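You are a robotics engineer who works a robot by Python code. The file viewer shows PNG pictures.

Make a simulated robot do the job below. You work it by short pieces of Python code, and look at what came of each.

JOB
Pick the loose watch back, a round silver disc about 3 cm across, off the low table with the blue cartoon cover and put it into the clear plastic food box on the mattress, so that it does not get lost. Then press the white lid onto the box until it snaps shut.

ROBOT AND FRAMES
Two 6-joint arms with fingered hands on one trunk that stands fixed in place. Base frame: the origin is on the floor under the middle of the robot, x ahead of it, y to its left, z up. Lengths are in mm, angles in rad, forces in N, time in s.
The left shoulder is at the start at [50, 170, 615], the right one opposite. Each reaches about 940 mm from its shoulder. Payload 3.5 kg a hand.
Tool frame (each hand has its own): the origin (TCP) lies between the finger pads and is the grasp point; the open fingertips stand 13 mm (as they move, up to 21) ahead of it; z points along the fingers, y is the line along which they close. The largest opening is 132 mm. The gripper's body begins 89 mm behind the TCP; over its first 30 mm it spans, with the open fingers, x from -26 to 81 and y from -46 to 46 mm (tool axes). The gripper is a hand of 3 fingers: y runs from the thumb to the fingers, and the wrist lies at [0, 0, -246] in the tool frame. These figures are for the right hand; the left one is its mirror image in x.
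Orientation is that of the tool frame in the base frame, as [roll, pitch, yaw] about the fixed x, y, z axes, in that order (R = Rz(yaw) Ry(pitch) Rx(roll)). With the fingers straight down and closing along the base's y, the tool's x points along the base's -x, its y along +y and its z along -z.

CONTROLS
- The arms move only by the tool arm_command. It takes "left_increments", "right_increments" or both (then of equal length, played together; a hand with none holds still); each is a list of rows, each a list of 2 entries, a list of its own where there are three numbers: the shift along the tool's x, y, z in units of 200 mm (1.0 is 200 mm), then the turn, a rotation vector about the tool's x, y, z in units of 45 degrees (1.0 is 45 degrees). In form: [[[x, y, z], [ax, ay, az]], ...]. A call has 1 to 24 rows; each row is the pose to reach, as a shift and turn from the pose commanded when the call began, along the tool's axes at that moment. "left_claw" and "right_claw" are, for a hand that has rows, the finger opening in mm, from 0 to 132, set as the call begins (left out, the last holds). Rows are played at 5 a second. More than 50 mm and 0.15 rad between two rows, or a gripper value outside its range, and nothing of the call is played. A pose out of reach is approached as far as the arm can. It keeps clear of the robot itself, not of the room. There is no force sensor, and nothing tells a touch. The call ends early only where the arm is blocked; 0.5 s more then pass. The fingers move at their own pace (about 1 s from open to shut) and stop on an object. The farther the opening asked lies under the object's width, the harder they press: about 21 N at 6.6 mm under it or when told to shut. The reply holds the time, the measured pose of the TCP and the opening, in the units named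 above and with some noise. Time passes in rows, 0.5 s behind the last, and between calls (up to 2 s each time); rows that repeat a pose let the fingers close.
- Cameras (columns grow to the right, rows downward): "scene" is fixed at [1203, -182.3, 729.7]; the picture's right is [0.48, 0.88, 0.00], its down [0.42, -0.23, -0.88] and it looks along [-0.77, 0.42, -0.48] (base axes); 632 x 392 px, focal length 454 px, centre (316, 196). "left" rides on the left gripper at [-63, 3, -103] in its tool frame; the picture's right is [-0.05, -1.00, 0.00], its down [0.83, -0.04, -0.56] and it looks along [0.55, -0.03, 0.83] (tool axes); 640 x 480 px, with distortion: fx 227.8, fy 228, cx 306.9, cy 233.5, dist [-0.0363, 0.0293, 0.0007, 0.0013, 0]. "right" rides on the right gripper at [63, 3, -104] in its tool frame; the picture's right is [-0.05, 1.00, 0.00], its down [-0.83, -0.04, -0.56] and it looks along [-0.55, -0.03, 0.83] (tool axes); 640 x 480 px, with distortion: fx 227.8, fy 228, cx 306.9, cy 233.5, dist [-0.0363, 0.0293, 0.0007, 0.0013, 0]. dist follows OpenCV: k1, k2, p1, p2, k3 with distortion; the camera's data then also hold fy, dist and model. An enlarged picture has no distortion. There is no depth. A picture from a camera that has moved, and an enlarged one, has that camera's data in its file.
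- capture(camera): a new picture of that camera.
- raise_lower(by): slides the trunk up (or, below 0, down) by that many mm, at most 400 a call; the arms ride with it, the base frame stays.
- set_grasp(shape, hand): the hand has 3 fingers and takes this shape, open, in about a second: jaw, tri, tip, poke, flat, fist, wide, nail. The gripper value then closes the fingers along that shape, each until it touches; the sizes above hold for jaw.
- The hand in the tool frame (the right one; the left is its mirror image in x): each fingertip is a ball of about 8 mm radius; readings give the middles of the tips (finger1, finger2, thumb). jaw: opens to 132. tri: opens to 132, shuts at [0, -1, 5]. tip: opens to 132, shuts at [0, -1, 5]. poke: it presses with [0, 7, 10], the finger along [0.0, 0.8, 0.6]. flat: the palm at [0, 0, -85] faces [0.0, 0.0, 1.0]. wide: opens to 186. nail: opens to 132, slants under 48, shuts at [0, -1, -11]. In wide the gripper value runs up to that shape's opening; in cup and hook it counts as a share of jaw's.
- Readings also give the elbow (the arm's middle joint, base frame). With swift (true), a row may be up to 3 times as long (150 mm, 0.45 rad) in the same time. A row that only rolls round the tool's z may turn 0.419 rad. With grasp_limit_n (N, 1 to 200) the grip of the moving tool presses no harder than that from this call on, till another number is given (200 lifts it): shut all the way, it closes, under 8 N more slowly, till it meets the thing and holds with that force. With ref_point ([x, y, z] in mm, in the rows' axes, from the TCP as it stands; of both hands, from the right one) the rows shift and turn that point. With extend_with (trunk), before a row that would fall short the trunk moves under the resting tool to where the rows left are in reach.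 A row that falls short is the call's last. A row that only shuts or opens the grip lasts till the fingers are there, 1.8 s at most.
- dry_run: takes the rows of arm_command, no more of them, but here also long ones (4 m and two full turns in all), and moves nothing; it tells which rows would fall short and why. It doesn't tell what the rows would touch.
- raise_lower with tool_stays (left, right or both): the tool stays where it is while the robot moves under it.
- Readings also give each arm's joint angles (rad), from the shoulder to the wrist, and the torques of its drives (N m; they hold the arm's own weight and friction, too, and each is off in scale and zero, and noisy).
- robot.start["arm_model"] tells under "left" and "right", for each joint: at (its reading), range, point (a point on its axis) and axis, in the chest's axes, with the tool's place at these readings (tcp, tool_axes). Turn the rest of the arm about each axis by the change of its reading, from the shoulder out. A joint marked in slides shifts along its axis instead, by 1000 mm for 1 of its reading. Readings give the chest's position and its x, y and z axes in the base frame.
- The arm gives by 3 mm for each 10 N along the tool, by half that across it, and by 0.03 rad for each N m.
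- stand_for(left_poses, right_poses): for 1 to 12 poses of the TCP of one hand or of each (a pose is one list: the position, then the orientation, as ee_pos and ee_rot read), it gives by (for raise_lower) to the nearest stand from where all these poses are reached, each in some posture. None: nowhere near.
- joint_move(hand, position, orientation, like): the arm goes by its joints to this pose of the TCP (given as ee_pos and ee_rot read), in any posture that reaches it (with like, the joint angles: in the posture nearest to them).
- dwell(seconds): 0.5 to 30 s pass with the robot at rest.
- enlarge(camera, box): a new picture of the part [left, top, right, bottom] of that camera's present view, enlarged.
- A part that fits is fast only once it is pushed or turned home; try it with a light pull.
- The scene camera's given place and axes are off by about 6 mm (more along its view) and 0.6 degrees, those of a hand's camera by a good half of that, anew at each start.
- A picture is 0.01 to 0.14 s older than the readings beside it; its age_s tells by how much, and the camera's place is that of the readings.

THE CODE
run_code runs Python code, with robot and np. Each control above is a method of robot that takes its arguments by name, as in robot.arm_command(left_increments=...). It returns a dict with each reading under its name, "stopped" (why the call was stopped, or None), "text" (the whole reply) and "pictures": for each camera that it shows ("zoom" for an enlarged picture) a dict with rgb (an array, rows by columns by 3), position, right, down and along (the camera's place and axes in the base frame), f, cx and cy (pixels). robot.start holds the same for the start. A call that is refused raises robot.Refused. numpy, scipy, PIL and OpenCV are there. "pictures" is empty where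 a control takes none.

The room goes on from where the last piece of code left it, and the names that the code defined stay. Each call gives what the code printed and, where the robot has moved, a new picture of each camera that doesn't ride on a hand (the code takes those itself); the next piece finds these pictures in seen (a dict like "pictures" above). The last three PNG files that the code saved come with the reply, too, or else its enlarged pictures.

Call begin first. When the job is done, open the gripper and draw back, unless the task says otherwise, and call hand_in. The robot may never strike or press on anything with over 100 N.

Request:
begin()

```text
The code runs in /workdir/runs/start0.
time_s: 0.0
left_ee_pos: [512.4, 350.3, 534.3]
left_ee_rot: [3.141, -0.001, -3.141]
left_grip_width: 131.7
left_shape: jaw
left_fingertips: [[-12.8, 73.4, 5.1], [12.1, 74.2, 5.0], [-0.3, -74.8, 4.5]]
left_joint angles: [0.37, 1.894, 0.0, 0.103, -0.002, -1.894, 1.201]
left_joint torques: [0.08, 10.96, -0.45, 6.7, -0.02, 0.03, -0.17]
left_elbow: [425.5, 313.7, 748.5]
right_ee_pos: [631.4, -68.1, 524.4]
right_ee_rot: [-3.141, -0.001, -3.141]
right_grip_width: 131.8
right_shape: jaw
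right_fingertips: [[12.1, 73.8, 5.0], [-11.7, 74.0, 4.5], [0.1, -75.3, 4.4]]
right_joint angles: [-0.175, 1.833, 0.0, 0.19, 0.0, -1.833, -1.396]
right_joint torques: [-0.17, 14.33, 0.55, 7.1, -0.08, 0.04, 0.23]
right_elbow: [536.6, -86.3, 749.9]
trunk travel left (down, up): [-100.0, 610.0]
chest position: [0.4, -1.1, 613.8]
chest axes: [[1.0, 0.0, -0.0002], [0.0, 1.0, -0.0003], [0.0002, 0.0003, 1.0]]
at 0 s; pictures: scene
```

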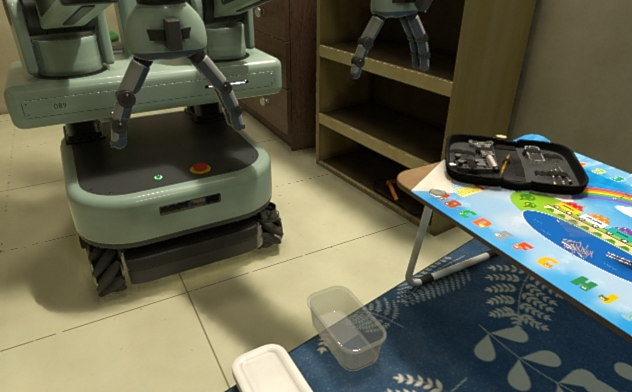

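```python
from PIL import Image
import cv2, json
print(robot.start.keys())
print(robot.start['arm_model'])
def save(p,name):
    Image.fromarray(p['rgb']).save(name)
L=robot.capture(camera='left'); R=robot.capture(camera='right')
print(L['text'])
for k,v in L['pictures']['left'].items():
    if k!='rgb': print(k,v)
save(L['pictures']['left'],'l.png'); save(R['pictures']['right'],'r.png')
Z=robot.enlarge(camera='scene',box=[390,120,632,270])
save(Z['pictures']['zoom'],'z.png')
print({k:v for k,v in Z['pictures']['zoom'].items() if k!='rgb'})
```

```text
dict_keys(['stopped', 'text', 'time_s', 'left_ee_pos', 'left_ee_rot', 'left_grip_width', 'left_shape', 'left_fingertips', 'left_joint angles', 'left_joint torques', 'left_elbow', 'right_ee_pos', 'right_ee_rot', 'right_grip_width', 'right_shape', 'right_fingertips', 'right_joint angles', 'right_joint torques', 'right_elbow', 'trunk travel left (down, up)', 'chest position', 'chest axes', 'pictures', 'arm_model'])
{'left': {'at': [0.36984, 1.89386, 0.0, 0.10367, -0.00087, -1.89316, 1.20131], 'range': [[-1.8675, 1.8675], [0.66323, 2.40855], [0.0, 0.0], [0.0, 0.27925], [-2.86234, 2.86234], [-2.00713, 2.00713], [-3.00197, 3.00197]], 'point': [[49.9, 169.8, -129.2], [49.9, 169.8, 0.8], [315.1, 272.6, 96.1], [424.4, 314.9, 135.4], [424.4, 314.9, 135.4], [512.8, 349.2, 167.2], [512.9, 349.3, 102.2]], 'axis': [[-0.0002, -0.0003, 1.0], [0.3614, -0.9324, -0.0002], [0.0, 0.0, 0.0], [0.8841, 0.3426, 0.3178], [-0.8841, -0.3426, -0.3178], [0.3617, -0.9323, -0.0011], [-0.0006, -0.0014, 1.0]], 'slides': [False, False, False, True, False, False, False], 'tcp': [513.0, 349.5, -79.2], 'tool_axes': [[-1.0, -0.0005, -0.0006], [-0.0005, 1.0, 0.0014], [0.0006, 0.0014, -1.0]]}, 'right': {'at': [-0.17418, 1.83207, 0.0, 0.19059, 0.0, -1.83207, -1.39661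], 'range': [[-1.8675, 1.8675], [0.66323, 2.40855], [0.0, 0.0], [0.0, 0.27925], [-2.86234, 2.86234], [-2.00713, 2.00713], [-3.00197, 3.00197]], 'point': [[49.9, -170.2, -129.3], [49.9, -170.2, 0.7], [335.3, -120.0, 78.2], [535.6, -84.7, 132.6], [535.6, -84.7, 132.6], [630.8, -68.0, 158.5], [630.8, -68.0, 93.5]], 'axis': [[0.0002, 0.0003, -1.0], [0.1734, -0.9849, -0.0003], [0.0, 0.0, 0.0], [0.9514, 0.1674, 0.2585], [0.9514, 0.1674, 0.2585], [0.1734, -0.9849, -0.0002], [0.0002, 0.0003, -1.0]], 'slides': [False, False, False, True, False, False, False], 'tcp': [630.8, -67.9, -87.9], 'tool_axes': [[-1.0, 0.0, -0.0002], [0.0, 1.0, 0.0003], [0.0002, 0.0003, -1.0]]}}
taken
position [575.5 353.4 636.6]
right [ 5.240e-02 -9.986e-01  6.000e-04]
down [-0.8305 -0.0433  0.5554]
along [-0.5546 -0.0295 -0.8316]
f 227.8
cx 306.9
cy 233.5
fy 228.0
dist [-0.0363  0.0293  0.0007  0.0013  0.    ]
model radial
age_s 0.111
{'position': array([1203. , -182.3,  729.7]), 'right': array([0.483 , 0.8756, 0.    ]), 'down': array([ 0.4228, -0.2333, -0.8757]), 'along': array([-0.7667,  0.423 , -0.4829]), 'f': 1186.6, 'cx': -193.3, 'cy': 198.6, 'age_s': 0.08}
at 0 s; pictures: l.png, r.png, z.png
```

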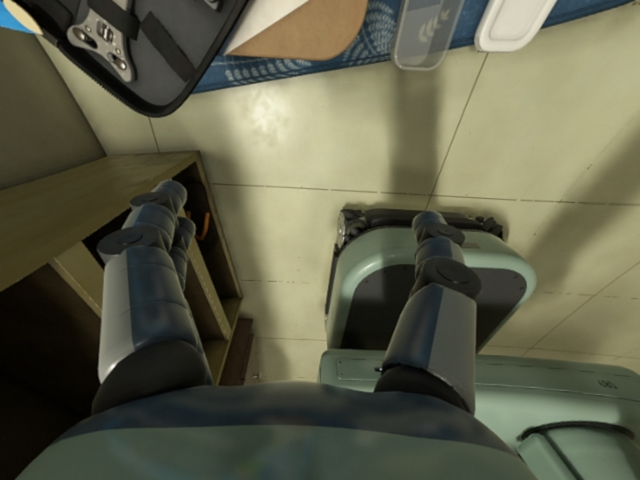

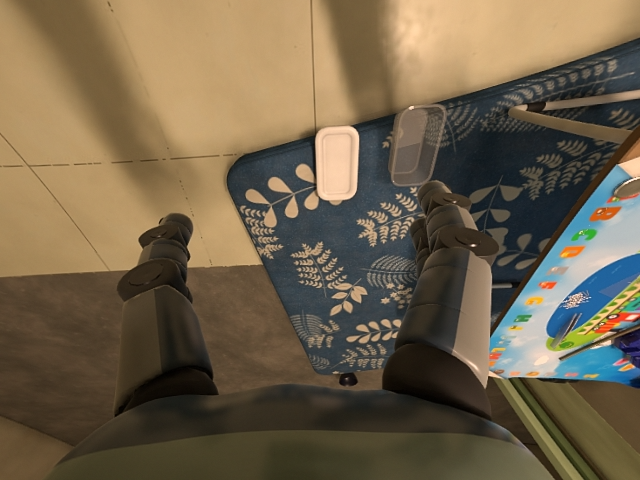

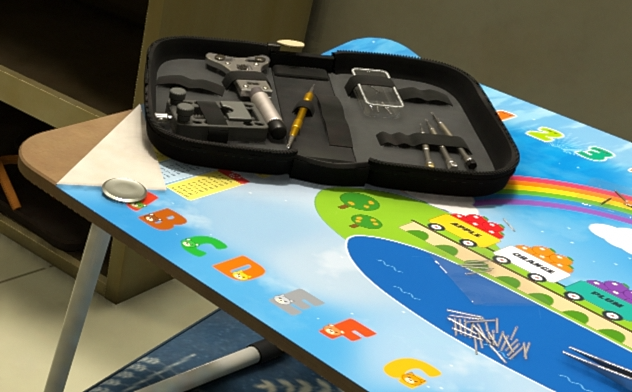

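```python
from scipy.spatial.transform import Rotation as Rot
def ray(p,u,v):
    if 'dist' in p and p['dist'] is not None:
        K=np.array([[p['f'],0,p['cx']],[0,p.get('fy',p['f']),p['cy']],[0,0,1]])
        x,y=cv2.undistortPoints(np.array([[[u,v]]],float),K,np.array(p['dist'],float))[0,0]
    else:
        x,y=(u-p['cx'])/p['f'],(v-p['cy'])/p.get('fy',p['f'])
    d=np.array(p['along'])+x*np.array(p['right'])+y*np.array(p['down'])
    return np.array(p['position'],float),d/np.linalg.norm(d)
def proj(p,X):
    X=np.atleast_2d(X)-p['position']
    c=np.stack([X@p['right'],X@p['down'],X@p['along']],1)
    K=np.array([[p['f'],0,p['cx']],[0,p.get('fy',p['f']),p['cy']],[0,0,1]])
    d=np.array(p['dist'],float) if 'dist' in p else np.zeros(5)
    return cv2.projectPoints(c,np.zeros(3),np.zeros(3),K,d)[0][:,0]
def tri(*rs):
    A=np.zeros((3,3));b=np.zeros(3)
    for o,d in rs:
        M=np.eye(3)-np.outer(d,d);A+=M;b+=M@o
    X=np.linalg.solve(A,b)
    return X,[float(np.linalg.norm(np.cross(X-o,d))) for o,d in rs]
def atz(p,u,v,z):
    o,d=ray(p,u,v);return o+d*(z-o[2])/d[2]
np.set_printoptions(precision=3,suppress=True)
S0=robot.start['pictures']['scene']; R0=R['pictures']['right']; L0=L['pictures']['left']; Z0=Z['pictures']['zoom']
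print(tri(ray(Z0,124,190),ray(R0,630,189)))
print('box',tri(ray(S0,346,322),ray(R0,420,145)))
print('lid',tri(ray(S0,258,348),ray(R0,337,128)))
a=robot.enlarge(camera='scene',box=[220,260,430,392]); save(a['pictures']['zoom'],'z1.png'); Z1=a['pictures']['zoom']
a=robot.enlarge(camera='right',box=[290,85,470,220]); save(a['pictures']['zoom'],'z2.png'); Z2=a['pictures']['zoom']
a=robot.enlarge(camera='scene',box=[400,165,480,215]); save(a['pictures']['zoom'],'z3.png'); Z3=a['pictures']['zoom']
```

```text
(array([705.22 , 328.578, 357.832]), [1.8899014387567503, 1.889901438756787])
box (array([689.842, 166.454, 127.728]), [3.1362780611840586, 3.1362780611840178])
lid (array([652.647,   0.026, 108.367]), [4.360328345750089, 4.3603283457501165])
at 0 s; pictures: z1.png, z2.png, z3.png
```

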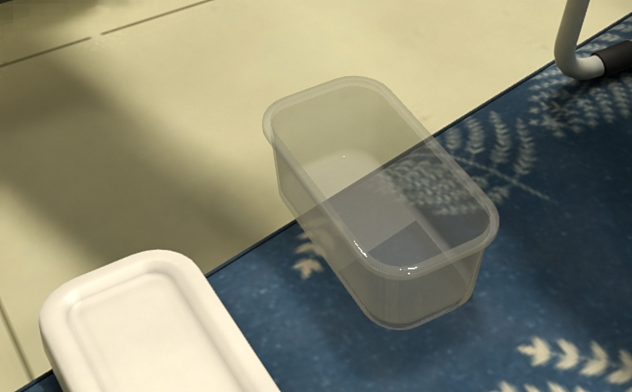

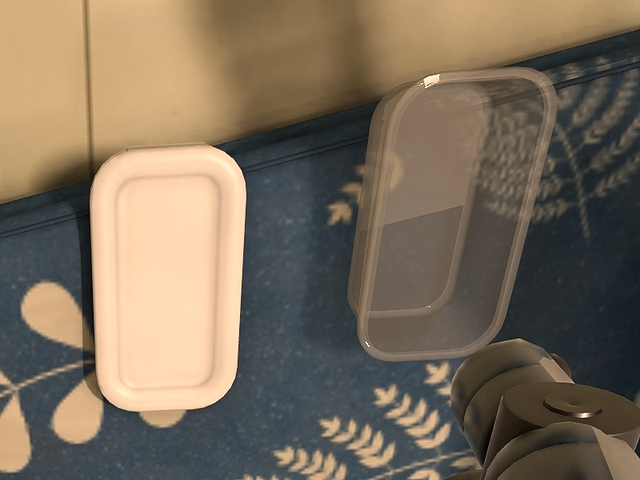

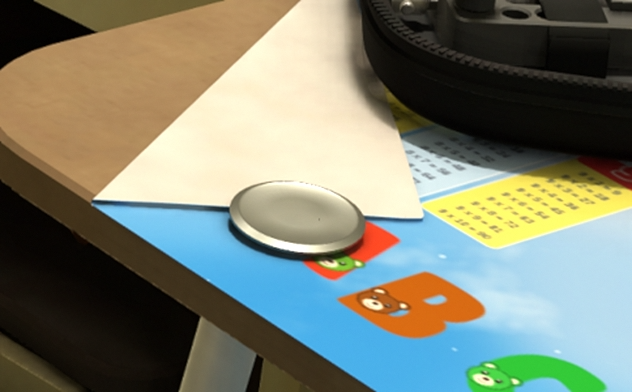

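```python
for n,(u,v) in dict(corner=(18,155),edge1=(60,186),edge2=(200,281),edge3=(365,390),caseL=(150,140),caseL2=(185,168),caseR=(500,190),fold1=(140,105),fold2=(168,190)).items():
    print(n,atz(Z0,u,v,355))
print('edge',atz(S0,631,335,355))
for (u,v) in [(230,215),(367,228),(297,181),(298,252)]:
    print(atz(Z3,u,v,358))
for z in (140,150,160):
  print(z,[atz(Z2,u,v,z) for u,v in [(480,70),(420,360),(377,215),(530,215)]])
  print(z,[atz(Z1,u,v,z) for u,v in [(312,87),(450,262),(310,198),(440,150)]])
print([atz(Z2,u,v,105) for u,v in [(168,146),(168,410),(93,280),(242,280)]])
print(robot.stand_for(left_poses=[[705,329,358,np.pi,0,0],[690,166,150,np.pi,0,0],[700,0,100,np.pi,0,0]])['text'])
```

```text
corner [624.206 306.1   355.   ]
edge1 [674.43  302.205 355.   ]
edge2 [805.187 298.052 355.   ]
edge3 [920.093 296.372 355.   ]
caseL [650.87  403.924 355.   ]
caseL2 [695.373 394.15  355.   ]
caseR [819.646 553.871 355.   ]
fold1 [601.43  440.064 355.   ]
fold2 [713.39  361.246 355.   ]
edge [1052.007  296.132  355.   ]
[695.554 319.533 358.   ]
[714.543 341.646 358.   ]
[690.497 343.362 358.   ]
[715.498 321.074 358.   ]
140 [array([614.117, 157.424, 140.   ]), array([777.299, 157.565, 140.   ]), array([685.674, 114.921, 140.   ]), array([690.302, 204.14 , 140.   ])]
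140 [array([605.286, 164.558, 140.   ]), array([771.91 , 158.853, 140.   ]), array([691.227, 114.107, 140.   ]), array([694.964, 204.887, 140.   ])]
150 [array([613.189, 152.905, 150.   ]), array([773.039, 153.044, 150.   ]), array([683.285, 111.271, 150.   ]), array([687.819, 198.668, 150.   ])]
150 [array([615.422, 158.676, 150.   ]), array([779.221, 153.068, 150.   ]), array([699.905, 109.08 , 150.   ]), array([703.579, 198.321, 150.   ])]
160 [array([612.262, 148.387, 160.   ]), array([768.778, 148.522, 160.   ]), array([680.895, 107.62 , 160.   ]), array([685.335, 193.195, 160.   ])]
160 [array([625.558, 152.794, 160.   ]), array([786.531, 147.282, 160.   ]), array([708.584, 104.054, 160.   ]), array([712.194, 191.755, 160.   ])]
[array([647.806,  -3.735, 105.   ]), array([821.128,   0.1  , 105.   ]), array([725.334, -50.911, 105.   ]), array([730.382,  46.337, 105.   ])]
by: None
at 0 s; pictures: scene
```

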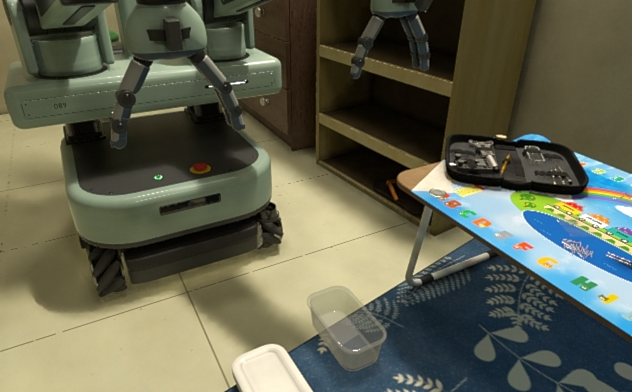

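```python
last=robot.start
def RM(rpy): return Rot.from_euler('xyz',rpy).as_matrix()
def Rdown(yaw_deg,tilt_deg=0,tilt_y=0):
    # fingers down, yaw about base z; tilt>0: fingers lean toward +x
    return Rot.from_euler('x',tilt_y,degrees=True).as_matrix()@Rot.from_euler('y',-tilt_deg,degrees=True).as_matrix()@RM([np.pi,0,np.radians(yaw_deg)])
cmd={h:(np.array(robot.start[h+'_ee_pos'],float),RM(robot.start[h+'_ee_rot'])) for h in('left','right')}
def show(r,h='left'):
    p=np.array(r[h+'_ee_pos']);Rm=RM(r[h+'_ee_rot'])
    e=Rot.from_matrix(Rm@cmd[h][1].T).as_rotvec()
    print(h,'t',r['time_s'],'pos',p,'err',p-cmd[h][0],'roterr',e,'w',r[h+'_grip_width'],'stop',r['stopped'])
    print('   q',r[h+'_joint angles'],'tau',r[h+'_joint torques'],'chest',r['chest position'])
def rows_for(h,poses):
    p0,R0_=cmd[h]
    return [[list(map(float,R0_.T@(p-p0)/200)),list(map(float,Rot.from_matrix(R0_.T@Rm).as_rotvec()/(np.pi/4)))] for p,Rm in poses]
def interp(h,p,Rm,step,astep):
    p0,R0_=cmd[h]
    rv=Rot.from_matrix(R0_.T@Rm).as_rotvec()
    n=max(1,int(np.ceil(np.linalg.norm(p-p0)/step)),int(np.ceil(np.linalg.norm(rv)/astep)))
    return [(p0+(p-p0)*k/n,R0_@Rot.from_rotvec(rv*k/n).as_matrix()) for k in range(1,n+1)]
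def move(h,p=None,Rm=None,step=25,astep=0.1,claw=None,hold=0,quiet=False,**kw):
    global last
    p=cmd[h][0] if p is None else np.array(p,float)
    Rm=cmd[h][1] if Rm is None else Rm
    poses=interp(h,p,Rm,step,astep)+[(p,Rm)]*hold
    while poses:
        ch,poses=poses[:24],poses[24:]
        a={h+'_increments':rows_for(h,ch)}
        if claw is not None:a[h+'_claw']=claw
        r=robot.arm_command(**a,**kw); last=r
        cmd[h]=ch[-1]
        if r['stopped']:
            print('STOPPED',r['text']); break
    if not quiet: show(r,h)
    return r
def sync(h,r=None):
    r=r or last
    cmd[h]=(np.array(r[h+'_ee_pos'],float),RM(r[h+'_ee_rot']))
def dry(h,p,Rm):
    print(robot.dry_run(**{h+'_increments':rows_for(h,[(np.array(p,float),Rm)])})['text'])
def cap(c,name=None):
    p=robot.capture(camera=c)['pictures'][c]
    if name: save(p,name)
    return p
def zoom(c,box,name=None):
    p=robot.enlarge(camera=c,box=[int(round(b)) for b in box])['pictures']['zoom']
    if name: save(p,name)
    return p
print(atz(L0,200,150,0),atz(L0,243,298,0))
dry('left',[700,320,470],Rdown(90))
r=move('left',[700,320,470],Rdown(90))
print(r['text'])
L1=cap('left','l.png')
```

```text
[408.809 636.136   0.   ] [-185.479  580.166    0.   ]
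every row is in reach
left fingertips at the last pose, as now bent (base frame): [[775.0, 307.0, 466.0], [775.0, 331.0, 466.0], [626.0, 319.0, 467.0]]
left t 4.3 pos [702.4 318.8 470.3] err [ 2.4 -1.2  0.3] roterr [ 0.007 -0.002  0.003] w 131.7 stop None
   q [0.223, 1.724, 0.0, 0.257, -0.003, -1.721, -0.222] tau [0.13, 14.95, -0.2, 3.54, 0.03, -0.04, -0.1] chest [0.5, -1.1, 613.8]
time_s: 4.3
left_ee_pos: [702.4, 318.8, 470.3]
left_ee_rot: [3.14, -0.007, 1.574]
left_grip_width: 131.7
left_shape: jaw
left_fingertips: [[-12.8, 73.4, 5.1], [12.1, 74.2, 5.0], [-0.3, -74.8, 4.5]]
left_joint angles: [0.223, 1.724, 0.0, 0.257, -0.003, -1.721, -0.222]
left_joint torques: [0.13, 14.95, -0.2, 3.54, 0.03, -0.04, -0.1]
left_elbow: [607.9, 296.4, 702.4]
right_ee_pos: [631.6, -67.9, 524.5]
right_ee_rot: [-3.141, -0.001, -3.141]
right_grip_width: 131.8
right_shape: jaw
right_fingertips: [[12.1, 73.8, 5.0], [-11.7, 74.0, 4.5], [0.1, -75.3, 4.4]]
right_joint angles: [-0.175, 1.833, 0.0, 0.19, 0.0, -1.833, -1.396]
right_joint torques: [-0.09, 14.06, 0.75, 7.14, -0.11, 0.01, 0.18]
right_elbow: [536.6, -86.3, 749.9]
left joints allow a turn about the tool's z of: [2.793, -3.142]
trunk travel left (down, up): [-100.0, 610.0]
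chest position: [0.5, -1.1, 613.8]
chest axes: [[1.0, 0.0, -0.0004], [0.0, 1.0, -0.0003], [0.0004, 0.0003, 1.0]]
at 4 s; pictures: scene, l.png
```

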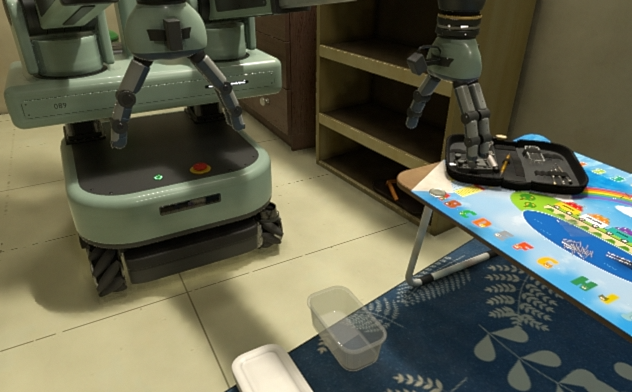

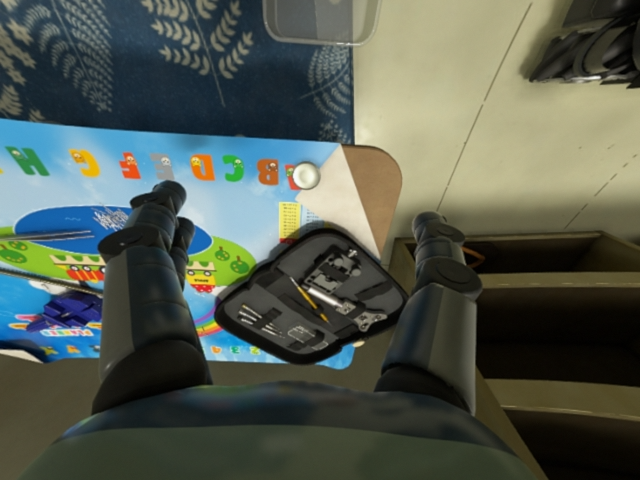

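```python
D1=zoom('left',[266,146,346,206],'z1.png')
T1=zoom('left',[0,110,420,400],'z2.png')
T2=zoom('scene',[500,130,632,330],'z3.png')
```

```text
at 4 s; pictures: z1.png, z2.png, z3.png
```

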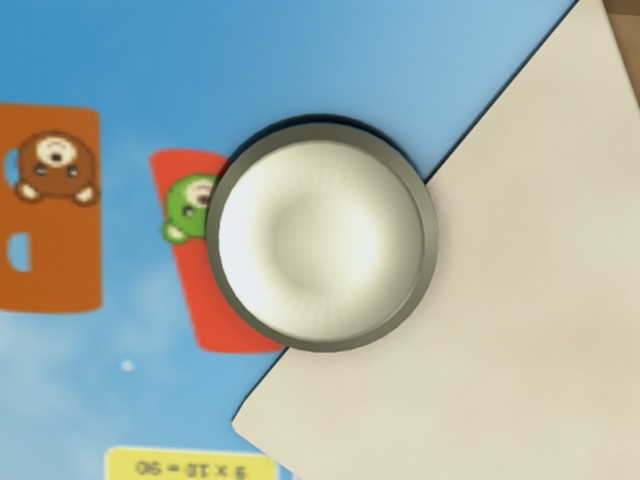

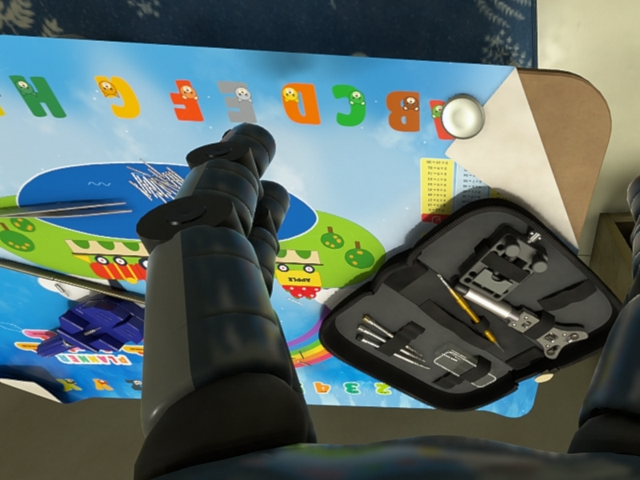

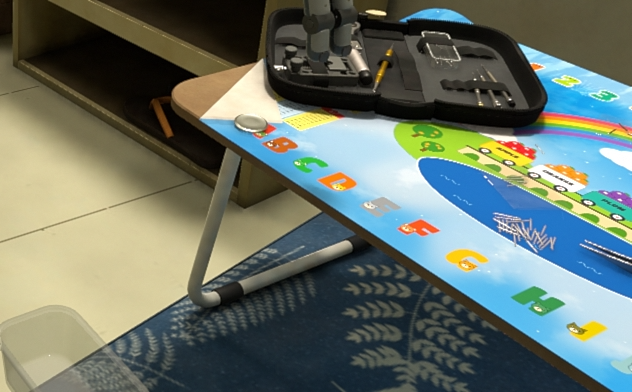

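```python
r=robot.set_grasp(shape='nail',hand='left'); last=r
r=move('left',claw=42,hold=4)
print(r['left_fingertips'])
views=[]
def view(h='left',name=None):
    c=robot.capture(camera=h); p=c['pictures'][h]
    p['tcp']=np.array(c[h+'_ee_pos'],float) if h+'_ee_pos' in c else np.array(last[h+'_ee_pos'],float)
    p['R']=RM(c[h+'_ee_rot']) if h+'_ee_rot' in c else RM(last[h+'_ee_rot'])
    if name: save(p,name)
    return p
print(robot.capture(camera='left').keys())
views.append(view())
for p,Rm in [([650,330,450],Rdown(90)),([720,290,440],Rdown(60)),([700,340,450],Rdown(0)),([720,300,450],Rdown(0,12)),([700,280,460],Rdown(130)),([700,330,430],Rdown(90))]:
    r=move('left',p,Rm,hold=2)
    if r['stopped']: break
    views.append(view())
save(views[-1],'l.png'); save(views[3],'l2.png')
```

```text
left t 8.2 pos [702.3 318.8 470.4] err [ 2.3 -1.2  0.4] roterr [ 0.007 -0.002  0.003] w 41.1 stop None
   q [0.223, 1.724, 0.0, 0.257, -0.003, -1.721, -0.222] tau [0.26, 14.78, -0.27, 3.2, -0.02, 0.08, -0.12] chest [0.5, -1.1, 613.8]
[[-11.4, 29.0, -10.8], [11.9, 28.4, -10.9], [0.1, -29.9, -11.7]]
dict_keys(['stopped', 'text', 'taken', 'pictures'])
left t 9.3 pos [652.9 327.8 450.1] err [ 2.9 -2.2  0.1] roterr [ 0.007 -0.004  0.003] w 41.1 stop None
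   q [0.255, 1.702, 0.0, 0.208, -0.002, -1.698, -0.253] tau [0.29, 12.98, -0.41, 3.12, -0.03, -0.02, -0.14] chest [0.5, -1.1, 613.8]
left t 11.0 pos [720.6 288.9 441.6] err [ 0.6 -1.1  1.6] roterr [ 0.004  0.004 -0.003] w 41.1 stop None
   q [0.175, 1.679, 0.0, 0.265, -0.003, -1.682, -0.7] tau [-0.01, 14.8, -0.54, 2.34, 0.05, 0.1, -0.16] chest [0.5, -1.1, 613.8]
left t 13.7 pos [700.5 338.5 450.7] err [ 0.5 -1.5  0.7] roterr [-0.005 -0.005  0.002] w 41.1 stop None
   q [0.255, 1.693, 0.0, 0.257, 0.003, -1.691, -1.824] tau [0.31, 15.03, -0.51, 2.09, -0.04, -0.01, -0.14] chest [0.5, -1.1, 613.8]
left t 14.9 pos [721.  299.5 451.2] err [ 1.  -0.5  1.2] roterr [ 0.002 -0.004  0.001] w 41.1 stop None
   q [0.206, 1.695, 0.0, 0.216, 0.044, -1.485, -1.775] tau [0.38, 13.76, -0.41, 2.5, 0.12, 0.26, -0.16] chest [0.5, -1.1, 613.8]
left t 20.2 pos [699.5 280.8 459.7] err [-0.5  0.8 -0.3] roterr [ 0.002 -0.001 -0.003] w 41.1 stop None
   q [0.166, 1.71, 0.0, 0.246, -0.005, -1.71, 0.531] tau [0.19, 14.23, -0.19, 2.92, -0.02, 0.04, -0.17] chest [0.5, -1.2, 613.8]
left t 22.1 pos [700.4 329.9 430.1] err [ 0.4 -0.1  0.1] roterr [0.002 0.003 0.003] w 41.1 stop None
   q [0.241, 1.663, 0.0, 0.253, -0.002, -1.665, -0.237] tau [0.67, 15.04, -0.24, 1.72, -0.04, -0.04, -0.18] chest [0.5, -1.1, 613.8]
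at 22 s; pictures: scene, l.png, l2.png
```

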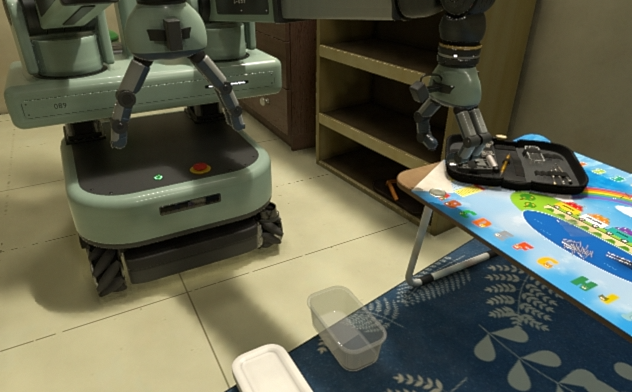

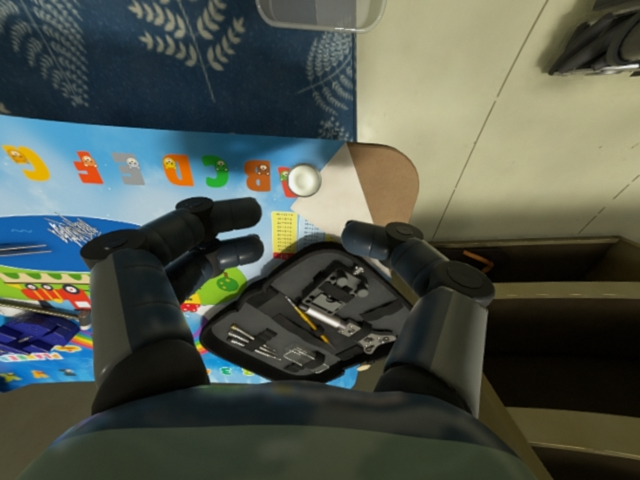

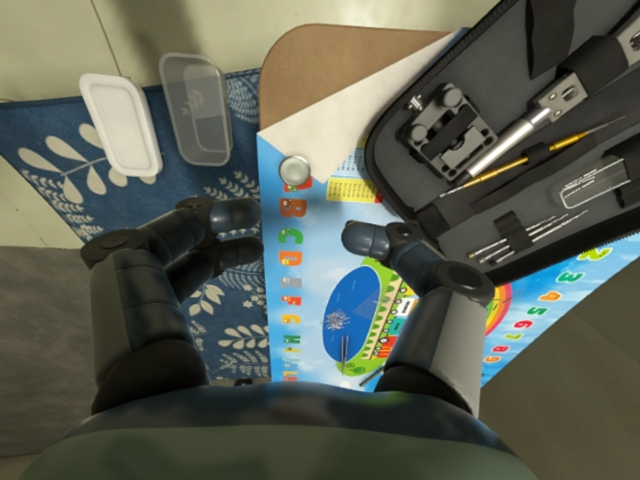

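```python
from scipy.optimize import least_squares
def handmask():
    m=np.full((480,640),255,np.uint8)
    cv2.fillPoly(m,[np.array([(0,480),(80,410),(75,235),(170,190),(270,190),(275,270),(200,300),(220,378),(370,378),(385,300),(335,255),(335,212),(430,215),(505,270),(495,420),(560,480)])],0)
    return m
sift=cv2.SIFT_create(4000,contrastThreshold=0.02)
def feats(p,mask):
    g=cv2.cvtColor(p['rgb'],cv2.COLOR_RGB2GRAY)
    g=cv2.resize(g,None,fx=2,fy=2,interpolation=cv2.INTER_CUBIC)
    k,d=sift.detectAndCompute(g,cv2.resize(mask,None,fx=2,fy=2))
    return (np.array([x.pt for x in k])+0.5-0.25)/2-0.5,d
def norm_pts(p,uv):
    K=np.array([[p['f'],0,p['cx']],[0,p.get('fy',p['f']),p['cy']],[0,0,1]])
    d=np.array(p['dist'],float) if 'dist' in p else np.zeros(5)
    return cv2.undistortPoints(np.array(uv,float).reshape(-1,1,2),K,d)[:,0]
def camR(p):
    M=np.stack([p['right'],p['down'],p['along']],1); u,s,vt=np.linalg.svd(M); return u@vt
def pairs_of(views,F,thr=5):
    out=[]
    for i in range(len(views)):
        for j in range(i+1,len(views)):
            m=cv2.BFMatcher().knnMatch(F[i][1],F[j][1],k=2)
            m=[a for a,b in m if a.distance<0.7*b.distance]
            if not m: continue
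            a=norm_pts(views[i],F[i][0][[x.queryIdx for x in m]]); b=norm_pts(views[j],F[j][0][[x.trainIdx for x in m]])
            out.append((i,j,a,b))
    return out
F=[feats(v,handmask()) for v in views]
P=pairs_of(views,F)
def cams(x,views):
    o=[]
    for i,v in enumerate(views):
        Rc=camR(v); d=x[7+6*i:13+6*i]
        o.append((np.array(v['position'])+Rc@x[:3]+d[:3],Rot.from_rotvec(d[3:]).as_matrix()@Rc@Rot.from_rotvec(x[3:6]).as_matrix()))
    return o
def hdir(a,Rc):
    d=np.c_[a,np.ones(len(a))]@Rc.T; return d/np.linalg.norm(d,axis=1,keepdims=True)
def tri2(ci,cj,a,b):
    da,db=hdir(a,ci[1]),hdir(b,cj[1]); w=ci[0]-cj[0]
    B=(da*db).sum(1);D=da@w;E=db@w; den=1-B*B+1e-12
    s=(B*E-D)/den;t=(E-B*D)/den
    Xa=ci[0]+da*s[:,None];Xb=cj[0]+db*t[:,None]
    n=np.cross(da,db);n/=np.linalg.norm(n,axis=1,keepdims=True)
    return (Xa+Xb)/2,(n@w)/np.sqrt(s*s+t*t)*228,s
x0=np.zeros(7+6*len(views));x0[6]=355
C=cams(x0,views);PT=[];PO=[]
for i,j,a,b in P:
    X,e,s=tri2(C[i],C[j],a,b)
    ok=(abs(e)<5)&(s>50)&(s<1200)
    tb=ok&(abs(X[:,2]-355)<12)&(X[:,1]>305)&(X[:,1]<385)&(X[:,0]>720)&(X[:,0]<1100)
    PT.append((i,j,a[tb],b[tb]));PO.append((i,j,a[ok&~tb],b[ok&~tb]))
print([len(t[2]) for t in PT],[len(t[2]) for t in PO])
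def res(x):
    C=cams(x,views);r=[]
    for i,j,a,b in PT:
        if not len(a):continue
        da=hdir(a,C[i][1]);X=C[i][0]+da*((x[6]-C[i][0][2])/da[:,2])[:,None]
        c=(X-C[j][0])@C[j][1]; r.append(((c[:,:2]/c[:,2:]-b)*228/0.7).ravel())
    for i,j,a,b in PO:
        if len(a): r.append(tri2(C[i],C[j],a,b)[1]/0.5)
    r=np.concatenate(r); r=np.sign(r)*np.sqrt(np.log1p(r*r))
    pr=np.r_[x[:3]/3,x[3:6]/0.006,(x[7:].reshape(-1,6)/[.2,.2,.2,.0008,.0008,.0008]).ravel()]
    return np.r_[r,pr]
sol=least_squares(res,x0,x_scale=np.r_[1,1,1,.003,.003,.003,1,np.tile([1,1,1,.003,.003,.003],len(views))])
print(sol.x[:7],np.sqrt(np.mean(sol.fun**2)));print(sol.x[7:].reshape(-1,6)*[1,1,1,1000,1000,1000])
print(np.sqrt(np.diag(np.linalg.inv(sol.jac.T@sol.jac)))[:7])
```

```text
[43, 18, 8, 13, 21, 37, 0, 0, 0, 10, 40, 4, 7, 0, 10, 35, 3, 3, 4, 5, 11] [488, 178, 43, 40, 135, 556, 149, 26, 30, 93, 579, 60, 103, 130, 169, 261, 20, 40, 20, 45, 136]
[  2.347  -3.296  -5.699  -0.002   0.002  -0.003 349.962] 0.515675451485144
[[ 0.071 -0.609  0.673 -1.449 -0.856 -0.774]
 [ 0.11  -0.171 -0.612  0.594 -0.246 -1.28 ]
 [-0.204  0.452 -1.002  0.684  0.739  0.761]
 [-0.12  -0.225 -0.585 -0.787  0.58   1.419]
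 [-0.127  0.178  0.681  0.203 -0.209 -0.403]
 [-0.213 -0.241  0.394  0.173  1.207 -0.882]
 [ 0.482  0.616  0.451  0.144 -0.02   1.246]]
[0.253 0.841 1.126 0.001 0.002 0.002 1.462]
at 22 s; pictures: none, as the robot has not moved
```

```python
he=sol.x[:6].copy()
def corr(p,he_=None):
    h=he if he_ is None else he_
    q=dict(p);Rc=camR(p)
    q['position']=np.array(p['position'])+Rc@h[:3]
    R2=Rc@Rot.from_rotvec(h[3:]).as_matrix()
    q['right'],q['down'],q['along']=R2.T
    return q
Zf=zoom('left',[200,150,400,300])
img=Zf['rgb'].copy()
tips=np.array(last['left_fingertips'])@RM(last['left_ee_rot']).T+last['left_ee_pos']
print(last['left_fingertips'])
for q,col in((Zf,(255,0,0)),(corr(Zf),(0,255,0))):
    for t in tips:
        uv=proj(q,t)[0];rad=8*q['f']/((t-q['position'])@q['along'])
        cv2.circle(img,(int(uv[0]),int(uv[1])),int(rad),col,1,cv2.LINE_AA)
Image.fromarray(img).resize((1280,960),Image.LANCZOS).save('z.png')
tiles=[]
for v in views:
    uv=proj(corr(v),[705,331,353])[0];u0,v0=int(uv[0])-30,int(uv[1])-30
    tiles.append(cv2.resize(v['rgb'][v0:v0+60,u0:u0+60],None,fx=4,fy=4,interpolation=cv2.INTER_CUBIC));print(u0,v0)
Image.fromarray(np.hstack(tiles)).save('t.png')
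```

```text
[[-11.4, 29.0, -10.8], [11.9, 28.4, -10.9], [0.1, -29.9, -11.7]]
270 144
216 140
308 175
264 146
314 104
237 171
266 151
at 22 s; pictures: z.png, t.png
```

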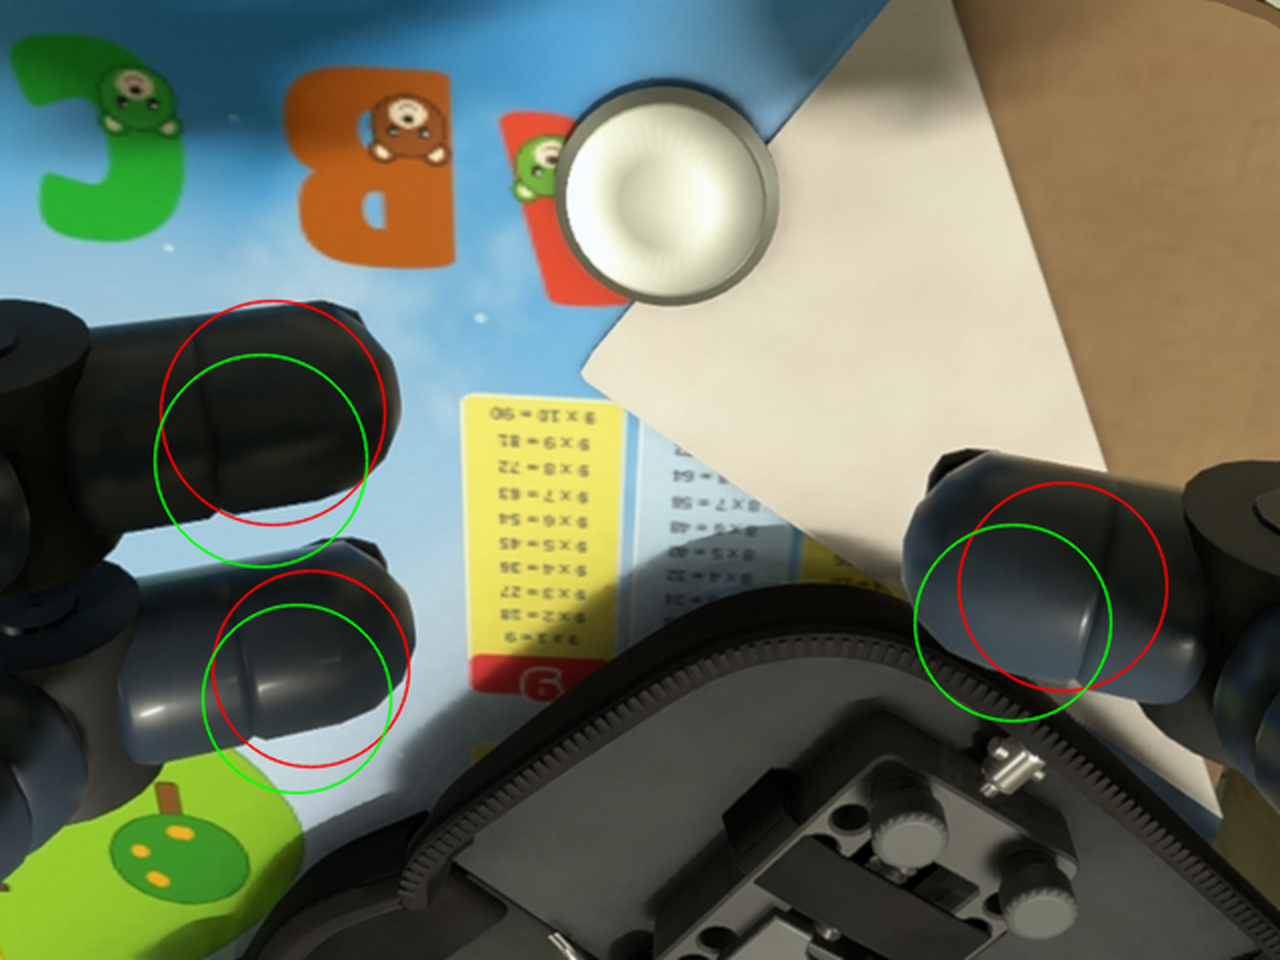

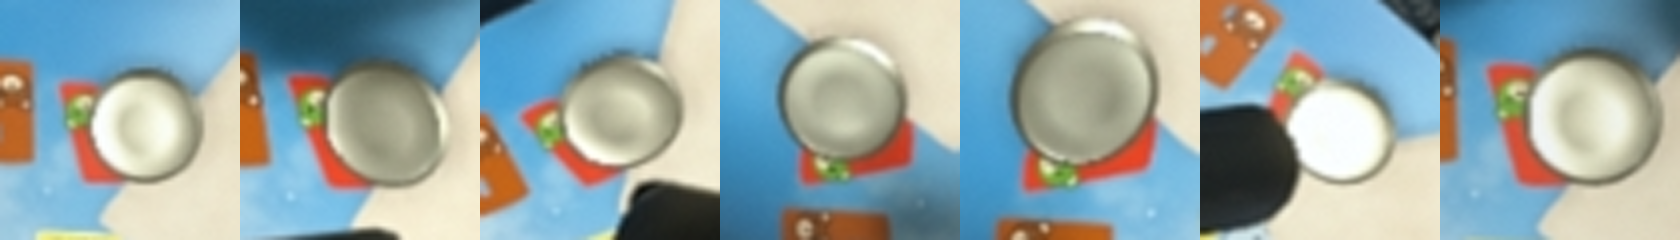

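```python
for p,Rm in [([700,330,450],Rdown(90,0,28)),([660,330,460],Rdown(90,0,-25)),([720,330,450],Rdown(90,28)),([730,310,450],Rdown(0,30)),([630,310,460],Rdown(0,-15)),([700,330,430],Rdown(90))]:
    r=move('left',p,Rm,hold=3)
    if r['stopped']: break
    views.append(view())
F=[feats(v,handmask()) for v in views]
P=pairs_of(views,F)
x0=np.zeros(7+6*len(views));x0[:7]=sol.x[:7]
C=cams(x0,views);PT=[];PO=[]
for i,j,a,b in P:
    X,e,s=tri2(C[i],C[j],a,b)
    if np.linalg.norm(C[i][0]-C[j][0])<20: continue
    ok=(abs(e)<4)&(s>50)&(s<1200)
    tb=ok&(abs(X[:,2]-350)<12)&(X[:,1]>305)&(X[:,1]<385)&(X[:,0]>720)&(X[:,0]<1100)
    k=np.where(ok&~tb)[0]; k=np.random.permutation(k)[:60]
    PT.append((i,j,a[tb],b[tb]));PO.append((i,j,a[k],b[k]))
def res(x):
    C=cams(x,views);r=[]
    for i,j,a,b in PT:
        if not len(a):continue
        da=hdir(a,C[i][1]);X=C[i][0]+da*((x[6]-C[i][0][2])/da[:,2])[:,None]
        c=(X-C[j][0])@C[j][1]; r.append(((c[:,:2]/c[:,2:]-b)*228/0.7).ravel())
    for i,j,a,b in PO:
        if len(a): r.append(tri2(C[i],C[j],a,b)[1]/0.5)
    r=np.concatenate(r); r=np.sign(r)*np.sqrt(np.log1p(r*r))
    pr=np.r_[x[:3]/[4,4,10],x[3:6]/0.006,(x[7:].reshape(-1,6)/[.4,.4,.4,.001,.001,.001]).ravel()]
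    return np.r_[r,pr]
sol=least_squares(res,x0,x_scale=np.r_[1,1,1,.003,.003,.003,1,np.tile([1,1,1,.003,.003,.003],len(views))],max_nfev=30)
print(sol.x[:7],sol.x[3:6]*1000,np.sqrt(np.mean(sol.fun**2)));print(sol.x[7:].reshape(-1,6)*[1,1,1,1000,1000,1000])
print(np.sqrt(np.diag(np.linalg.inv(sol.jac.T@sol.jac)))[:7])
```

```text
left t 23.8 pos [700.3 330.7 451.7] err [0.3 0.7 1.7] roterr [-0.001 -0.001  0.001] w 41.1 stop None
   q [0.068, 1.655, 0.0, 0.234, -0.487, -1.613, -0.098] tau [-0.13, 14.19, -0.32, 1.84, -0.53, 0.07, -0.11] chest [0.5, -1.2, 613.8]
left t 26.5 pos [660.5 329.7 461.7] err [ 0.5 -0.3  1.7] roterr [-0.002 -0.001  0.   ] w 41.1 stop None
   q [0.408, 1.677, 0.0, 0.248, 0.414, -1.836, -0.332] tau [0.09, 14.82, -0.22, 1.97, 0.34, -0.18, -0.17] chest [0.5, -1.1, 613.8]
left t 28.6 pos [721.3 330.2 452.5] err [1.3 0.2 2.5] roterr [-0.    -0.004 -0.005] w 41.1 stop None
   q [0.281, 1.665, 0.0, 0.159, 0.143, -1.192, -0.307] tau [0.21, 12.82, -0.28, 1.54, 0.13, 0.5, -0.14] chest [0.5, -1.1, 613.8]
left t 32.5 pos [730.5 309.7 450.8] err [ 0.5 -0.3  0.8] roterr [ 0.001 -0.     0.   ] w 41.1 stop None
   q [0.246, 1.658, 0.0, 0.157, 0.134, -1.148, -1.84] tau [0.19, 13.25, -0.5, 1.8, 0.12, 0.42, -0.1] chest [0.5, -1.1, 613.8]
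left t 34.8 pos [630.9 308.2 462.2] err [ 0.9 -1.8  2.2] roterr [ 0.002 -0.001 -0.001] w 41.1 stop None
   q [0.211, 1.7, 0.0, 0.244, -0.061, -1.951, -1.799] tau [0.09, 13.55, -0.15, 2.69, -0.11, -0.23, -0.13] chest [0.5, -1.1, 613.8]
left t 38.7 pos [702.1 330.  430. ] err [2.1 0.  0. ] roterr [-0.002  0.002  0.001] w 41.1 stop None
   q [0.239, 1.663, 0.0, 0.253, 0.002, -1.665, -0.239] tau [0.46, 14.64, -0.68, 2.13, 0.06, -0.06, -0.17] chest [0.5, -1.1, 613.8]
[  2.538   0.077  -8.527  -0.002   0.001  -0.002 356.361] [-2.207  0.892 -2.436] 0.5055666256799723
[[ 0.235 -0.983  0.728 -1.312 -0.544 -0.416]
 [ 0.752 -0.499 -0.476  0.492 -0.159 -1.099]
 [-0.612  1.071 -1.41   0.09   0.825  0.865]
 [-0.149 -0.258 -1.357 -0.629  1.059  2.112]
 [ 0.375  0.603  0.921  0.45   0.413  0.775]
 [-0.067 -0.247  0.736  0.457  0.238 -0.954]
 [ 0.652  0.374  0.894 -0.254  0.191  1.298]
 [ 0.347 -0.287 -0.055 -0.218 -0.953  0.813]
 [ 0.283  0.316 -0.354  0.596  0.302  0.029]
 [-0.32   0.212 -0.507  0.845  0.737 -0.429]
 [ 0.089 -0.05   0.937 -0.114 -0.942 -1.359]
 [-0.904 -0.478  0.182 -0.122 -0.96   0.026]
 [-0.681  0.225 -0.239 -0.368  0.227 -1.824]]
[0.186 0.312 0.487 0.001 0.001 0.001 0.714]
at 39 s; pictures: scene
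```

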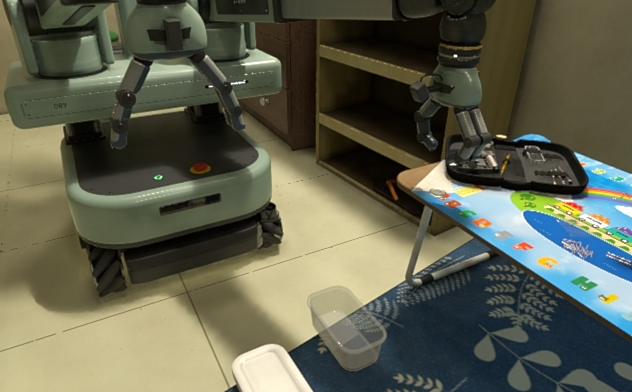

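```python
he=sol.x[:6].copy()
D2=zoom('left',[264,150,344,210],'z1.png')
for z in (357,359,361):
    q=corr(Zf); pts=np.array([atz(q,u/2,v/2,z) for u,v in [(556,197),(779,197),(667,86),(667,305)]]);print(z,pts.mean(0),np.linalg.norm(pts[0]-pts[1]),np.linalg.norm(pts[2]-pts[3]))
    q=corr(D1); pts=np.array([atz(q,u,v,z) for u,v in [(206,237),(438,237),(322,122),(322,352)]]);print(z,pts.mean(0),np.linalg.norm(pts[0]-pts[1]),np.linalg.norm(pts[2]-pts[3]))
cs=[(146/4+270,125/4+144),((387-240)/4+216,123/4+140),((622-480)/4+308,114/4+175),((842-720)/4+264,100/4+146),((1085-960)/4+314,91/4+104),((1594-1440)/4+266,118/4+151)]
print(tri(*[ray(corr(views[i]),u-.5,v-.5) for i,(u,v) in zip([0,1,2,3,4,6],cs)]))
```

```text
357 [699.002 331.146 357.   ] 29.151309809779818 29.83372586761323
357 [699.288 332.915 357.   ] 29.4066739387178 30.062788059002372
359 [699.02  330.385 359.   ] 28.829604333164422 29.504489443518292
359 [699.317 332.193 359.   ] 29.14211588227157 29.792327251472184
361 [699.038 329.624 361.   ] 28.507898856549023 29.17525301942335
361 [699.347 331.471 361.   ] 28.87755782582545 29.521866443941946
(array([699.555, 330.755, 358.539]), [0.5883229955440634, 0.6018751640661235, 1.043947679341575, 1.0256278049715697, 1.1024608375566074, 0.77007699976405])
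at 39 s; pictures: z1.png
```

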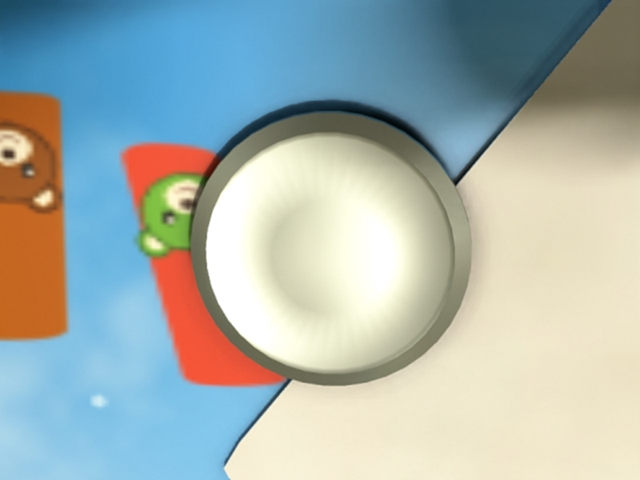

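```python
r=move('left',[698.5,331,368],Rdown(90),step=15,hold=2)
print(r['left_fingertips'])
A=zoom('left',[200,150,400,300],'z1.png')
B=zoom('scene',[390,150,490,212],'z2.png')
```

```text
left t 40.2 pos [697.9 332.2 369.3] err [-0.6  1.2  1.3] roterr [-0.002  0.002  0.   ] w 41.1 stop None
   q [0.244, 1.573, 0.0, 0.248, 0.002, -1.574, -0.244] tau [0.48, 14.16, -0.17, -0.68, 0.0, 0.13, -0.16] chest [0.5, -1.1, 613.8]
[[-11.4, 29.0, -10.8], [11.9, 28.4, -10.9], [0.1, -29.9, -11.7]]
at 40 s; pictures: scene, z1.png, z2.png
```

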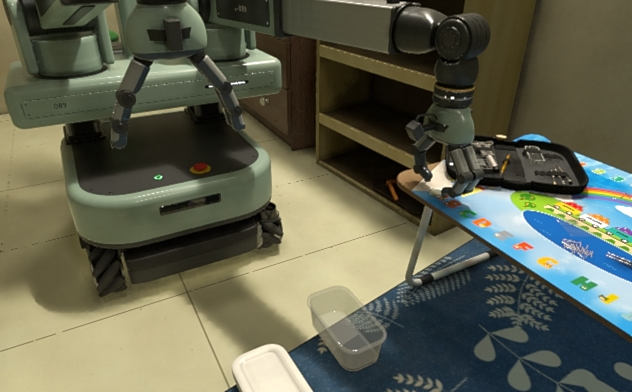

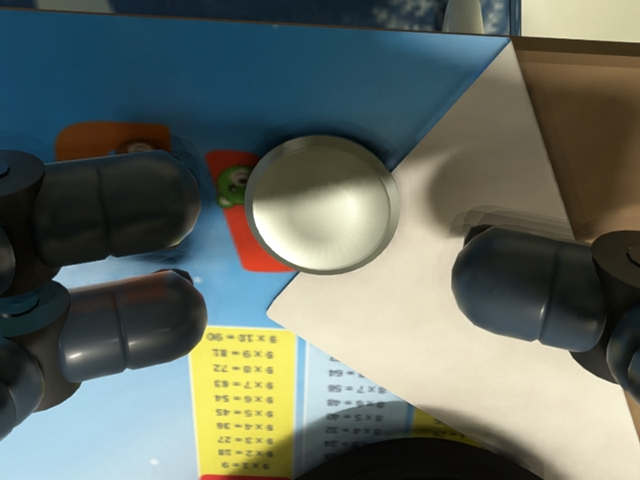

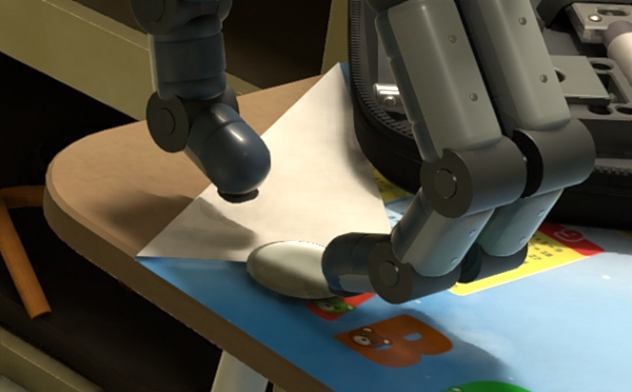

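```python
q=corr(A); print(np.mean([atz(q,u,v,358.5) for u,v in [(245,205),(399,205),(322,135),(322,275)]],0))
for z in (359,356,354,352.5):
    r=move('left',[699,330.3,z],step=5,hold=2)
    print(r['left_fingertips'])
    if r['left_joint torques'][1]<11.5: break
A=zoom('left',[200,150,400,300],'z1.png')
B=zoom('scene',[400,165,480,215],'z2.png')
```

```text
[699.907 332.184 358.5  ]
left t 41.1 pos [701.9 331.5 359.4] err [2.9 1.2 0.4] roterr [-0.002  0.002  0.   ] w 41.1 stop None
   q [0.243, 1.559, 0.0, 0.251, 0.002, -1.56, -0.243] tau [0.16, 14.13, -0.23, -0.37, -0.01, 0.09, -0.14] chest [0.5, -1.1, 613.8]
[[-11.4, 29.0, -10.8], [11.9, 28.4, -10.9], [0.1, -29.9, -11.7]]
left t 42.3 pos [699.  330.5 357.6] err [0.  0.2 1.6] roterr [-0.002  0.003  0.   ] w 41.4 stop None
   q [0.243, 1.555, 0.0, 0.25, 0.002, -1.559, -0.243] tau [0.03, 13.12, -0.54, -0.82, 0.01, -0.08, -0.13] chest [0.4, -1.2, 613.8]
[[-11.4, 29.0, -10.8], [11.9, 28.4, -10.9], [-0.5, -29.8, -13.6]]
left t 43.1 pos [698.9 330.4 357.5] err [-0.1  0.1  3.5] roterr [ 0.     0.007 -0.001] w 41.5 stop None
   q [0.243, 1.555, 0.0, 0.251, 0.0, -1.56, -0.243] tau [-1.14, 10.61, -0.52, -1.47, 0.35, -0.1, -0.14] chest [0.3, -1.2, 613.9]
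[[-11.4, 29.0, -10.8], [11.9, 28.4, -10.9], [0.5, -29.3, -12.3]]
at 43 s; pictures: scene, z1.png, z2.png
```

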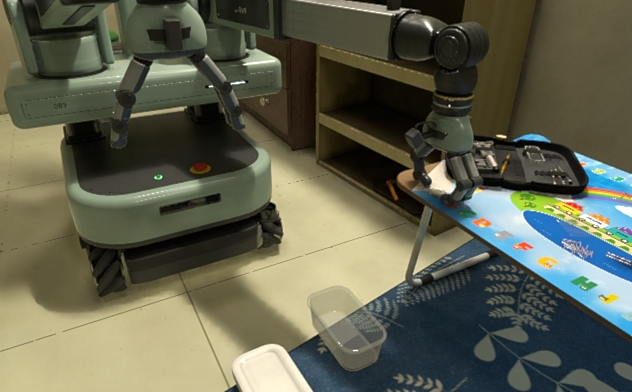

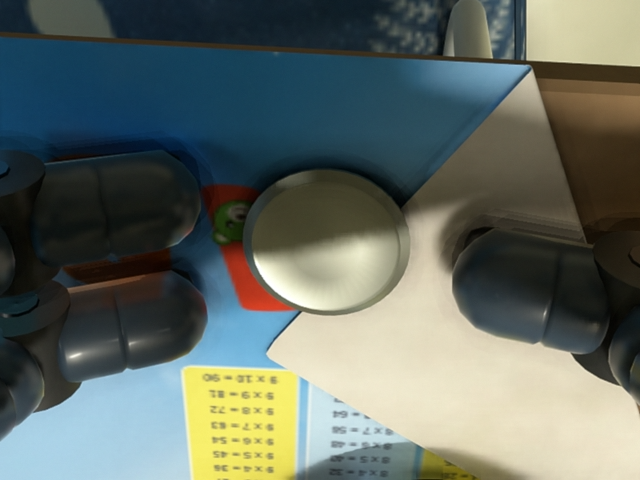

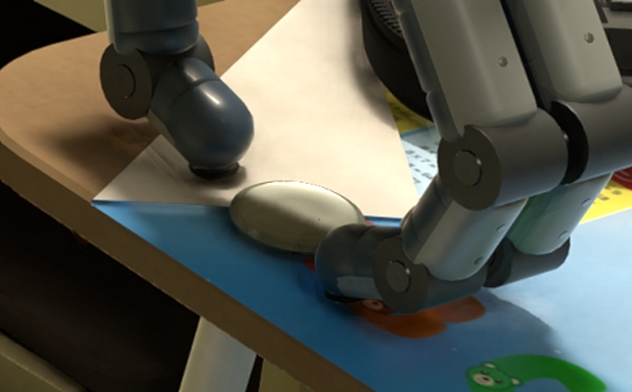

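```python
r=move('left',claw=0,hold=8,grasp_limit_n=5)
print(r['left_fingertips'])
A=zoom('left',[200,150,400,300],'z1.png')
B=zoom('scene',[400,165,480,215],'z2.png')
```

```text
left t 45.1 pos [698.8 329.7 357. ] err [-0.2 -0.6  3. ] roterr [ 0.     0.005 -0.001] w 16.3 stop None
   q [0.243, 1.555, 0.0, 0.25, 0.0, -1.559, -0.241] tau [-0.26, 11.23, -0.45, 1.21, 0.13, 0.5, -0.13] chest [0.2, -1.3, 613.9]
[[-11.3, 12.4, -10.1], [12.7, 13.3, -10.8], [-0.4, -23.1, -12.4]]
at 45 s; pictures: scene, z1.png, z2.png
```

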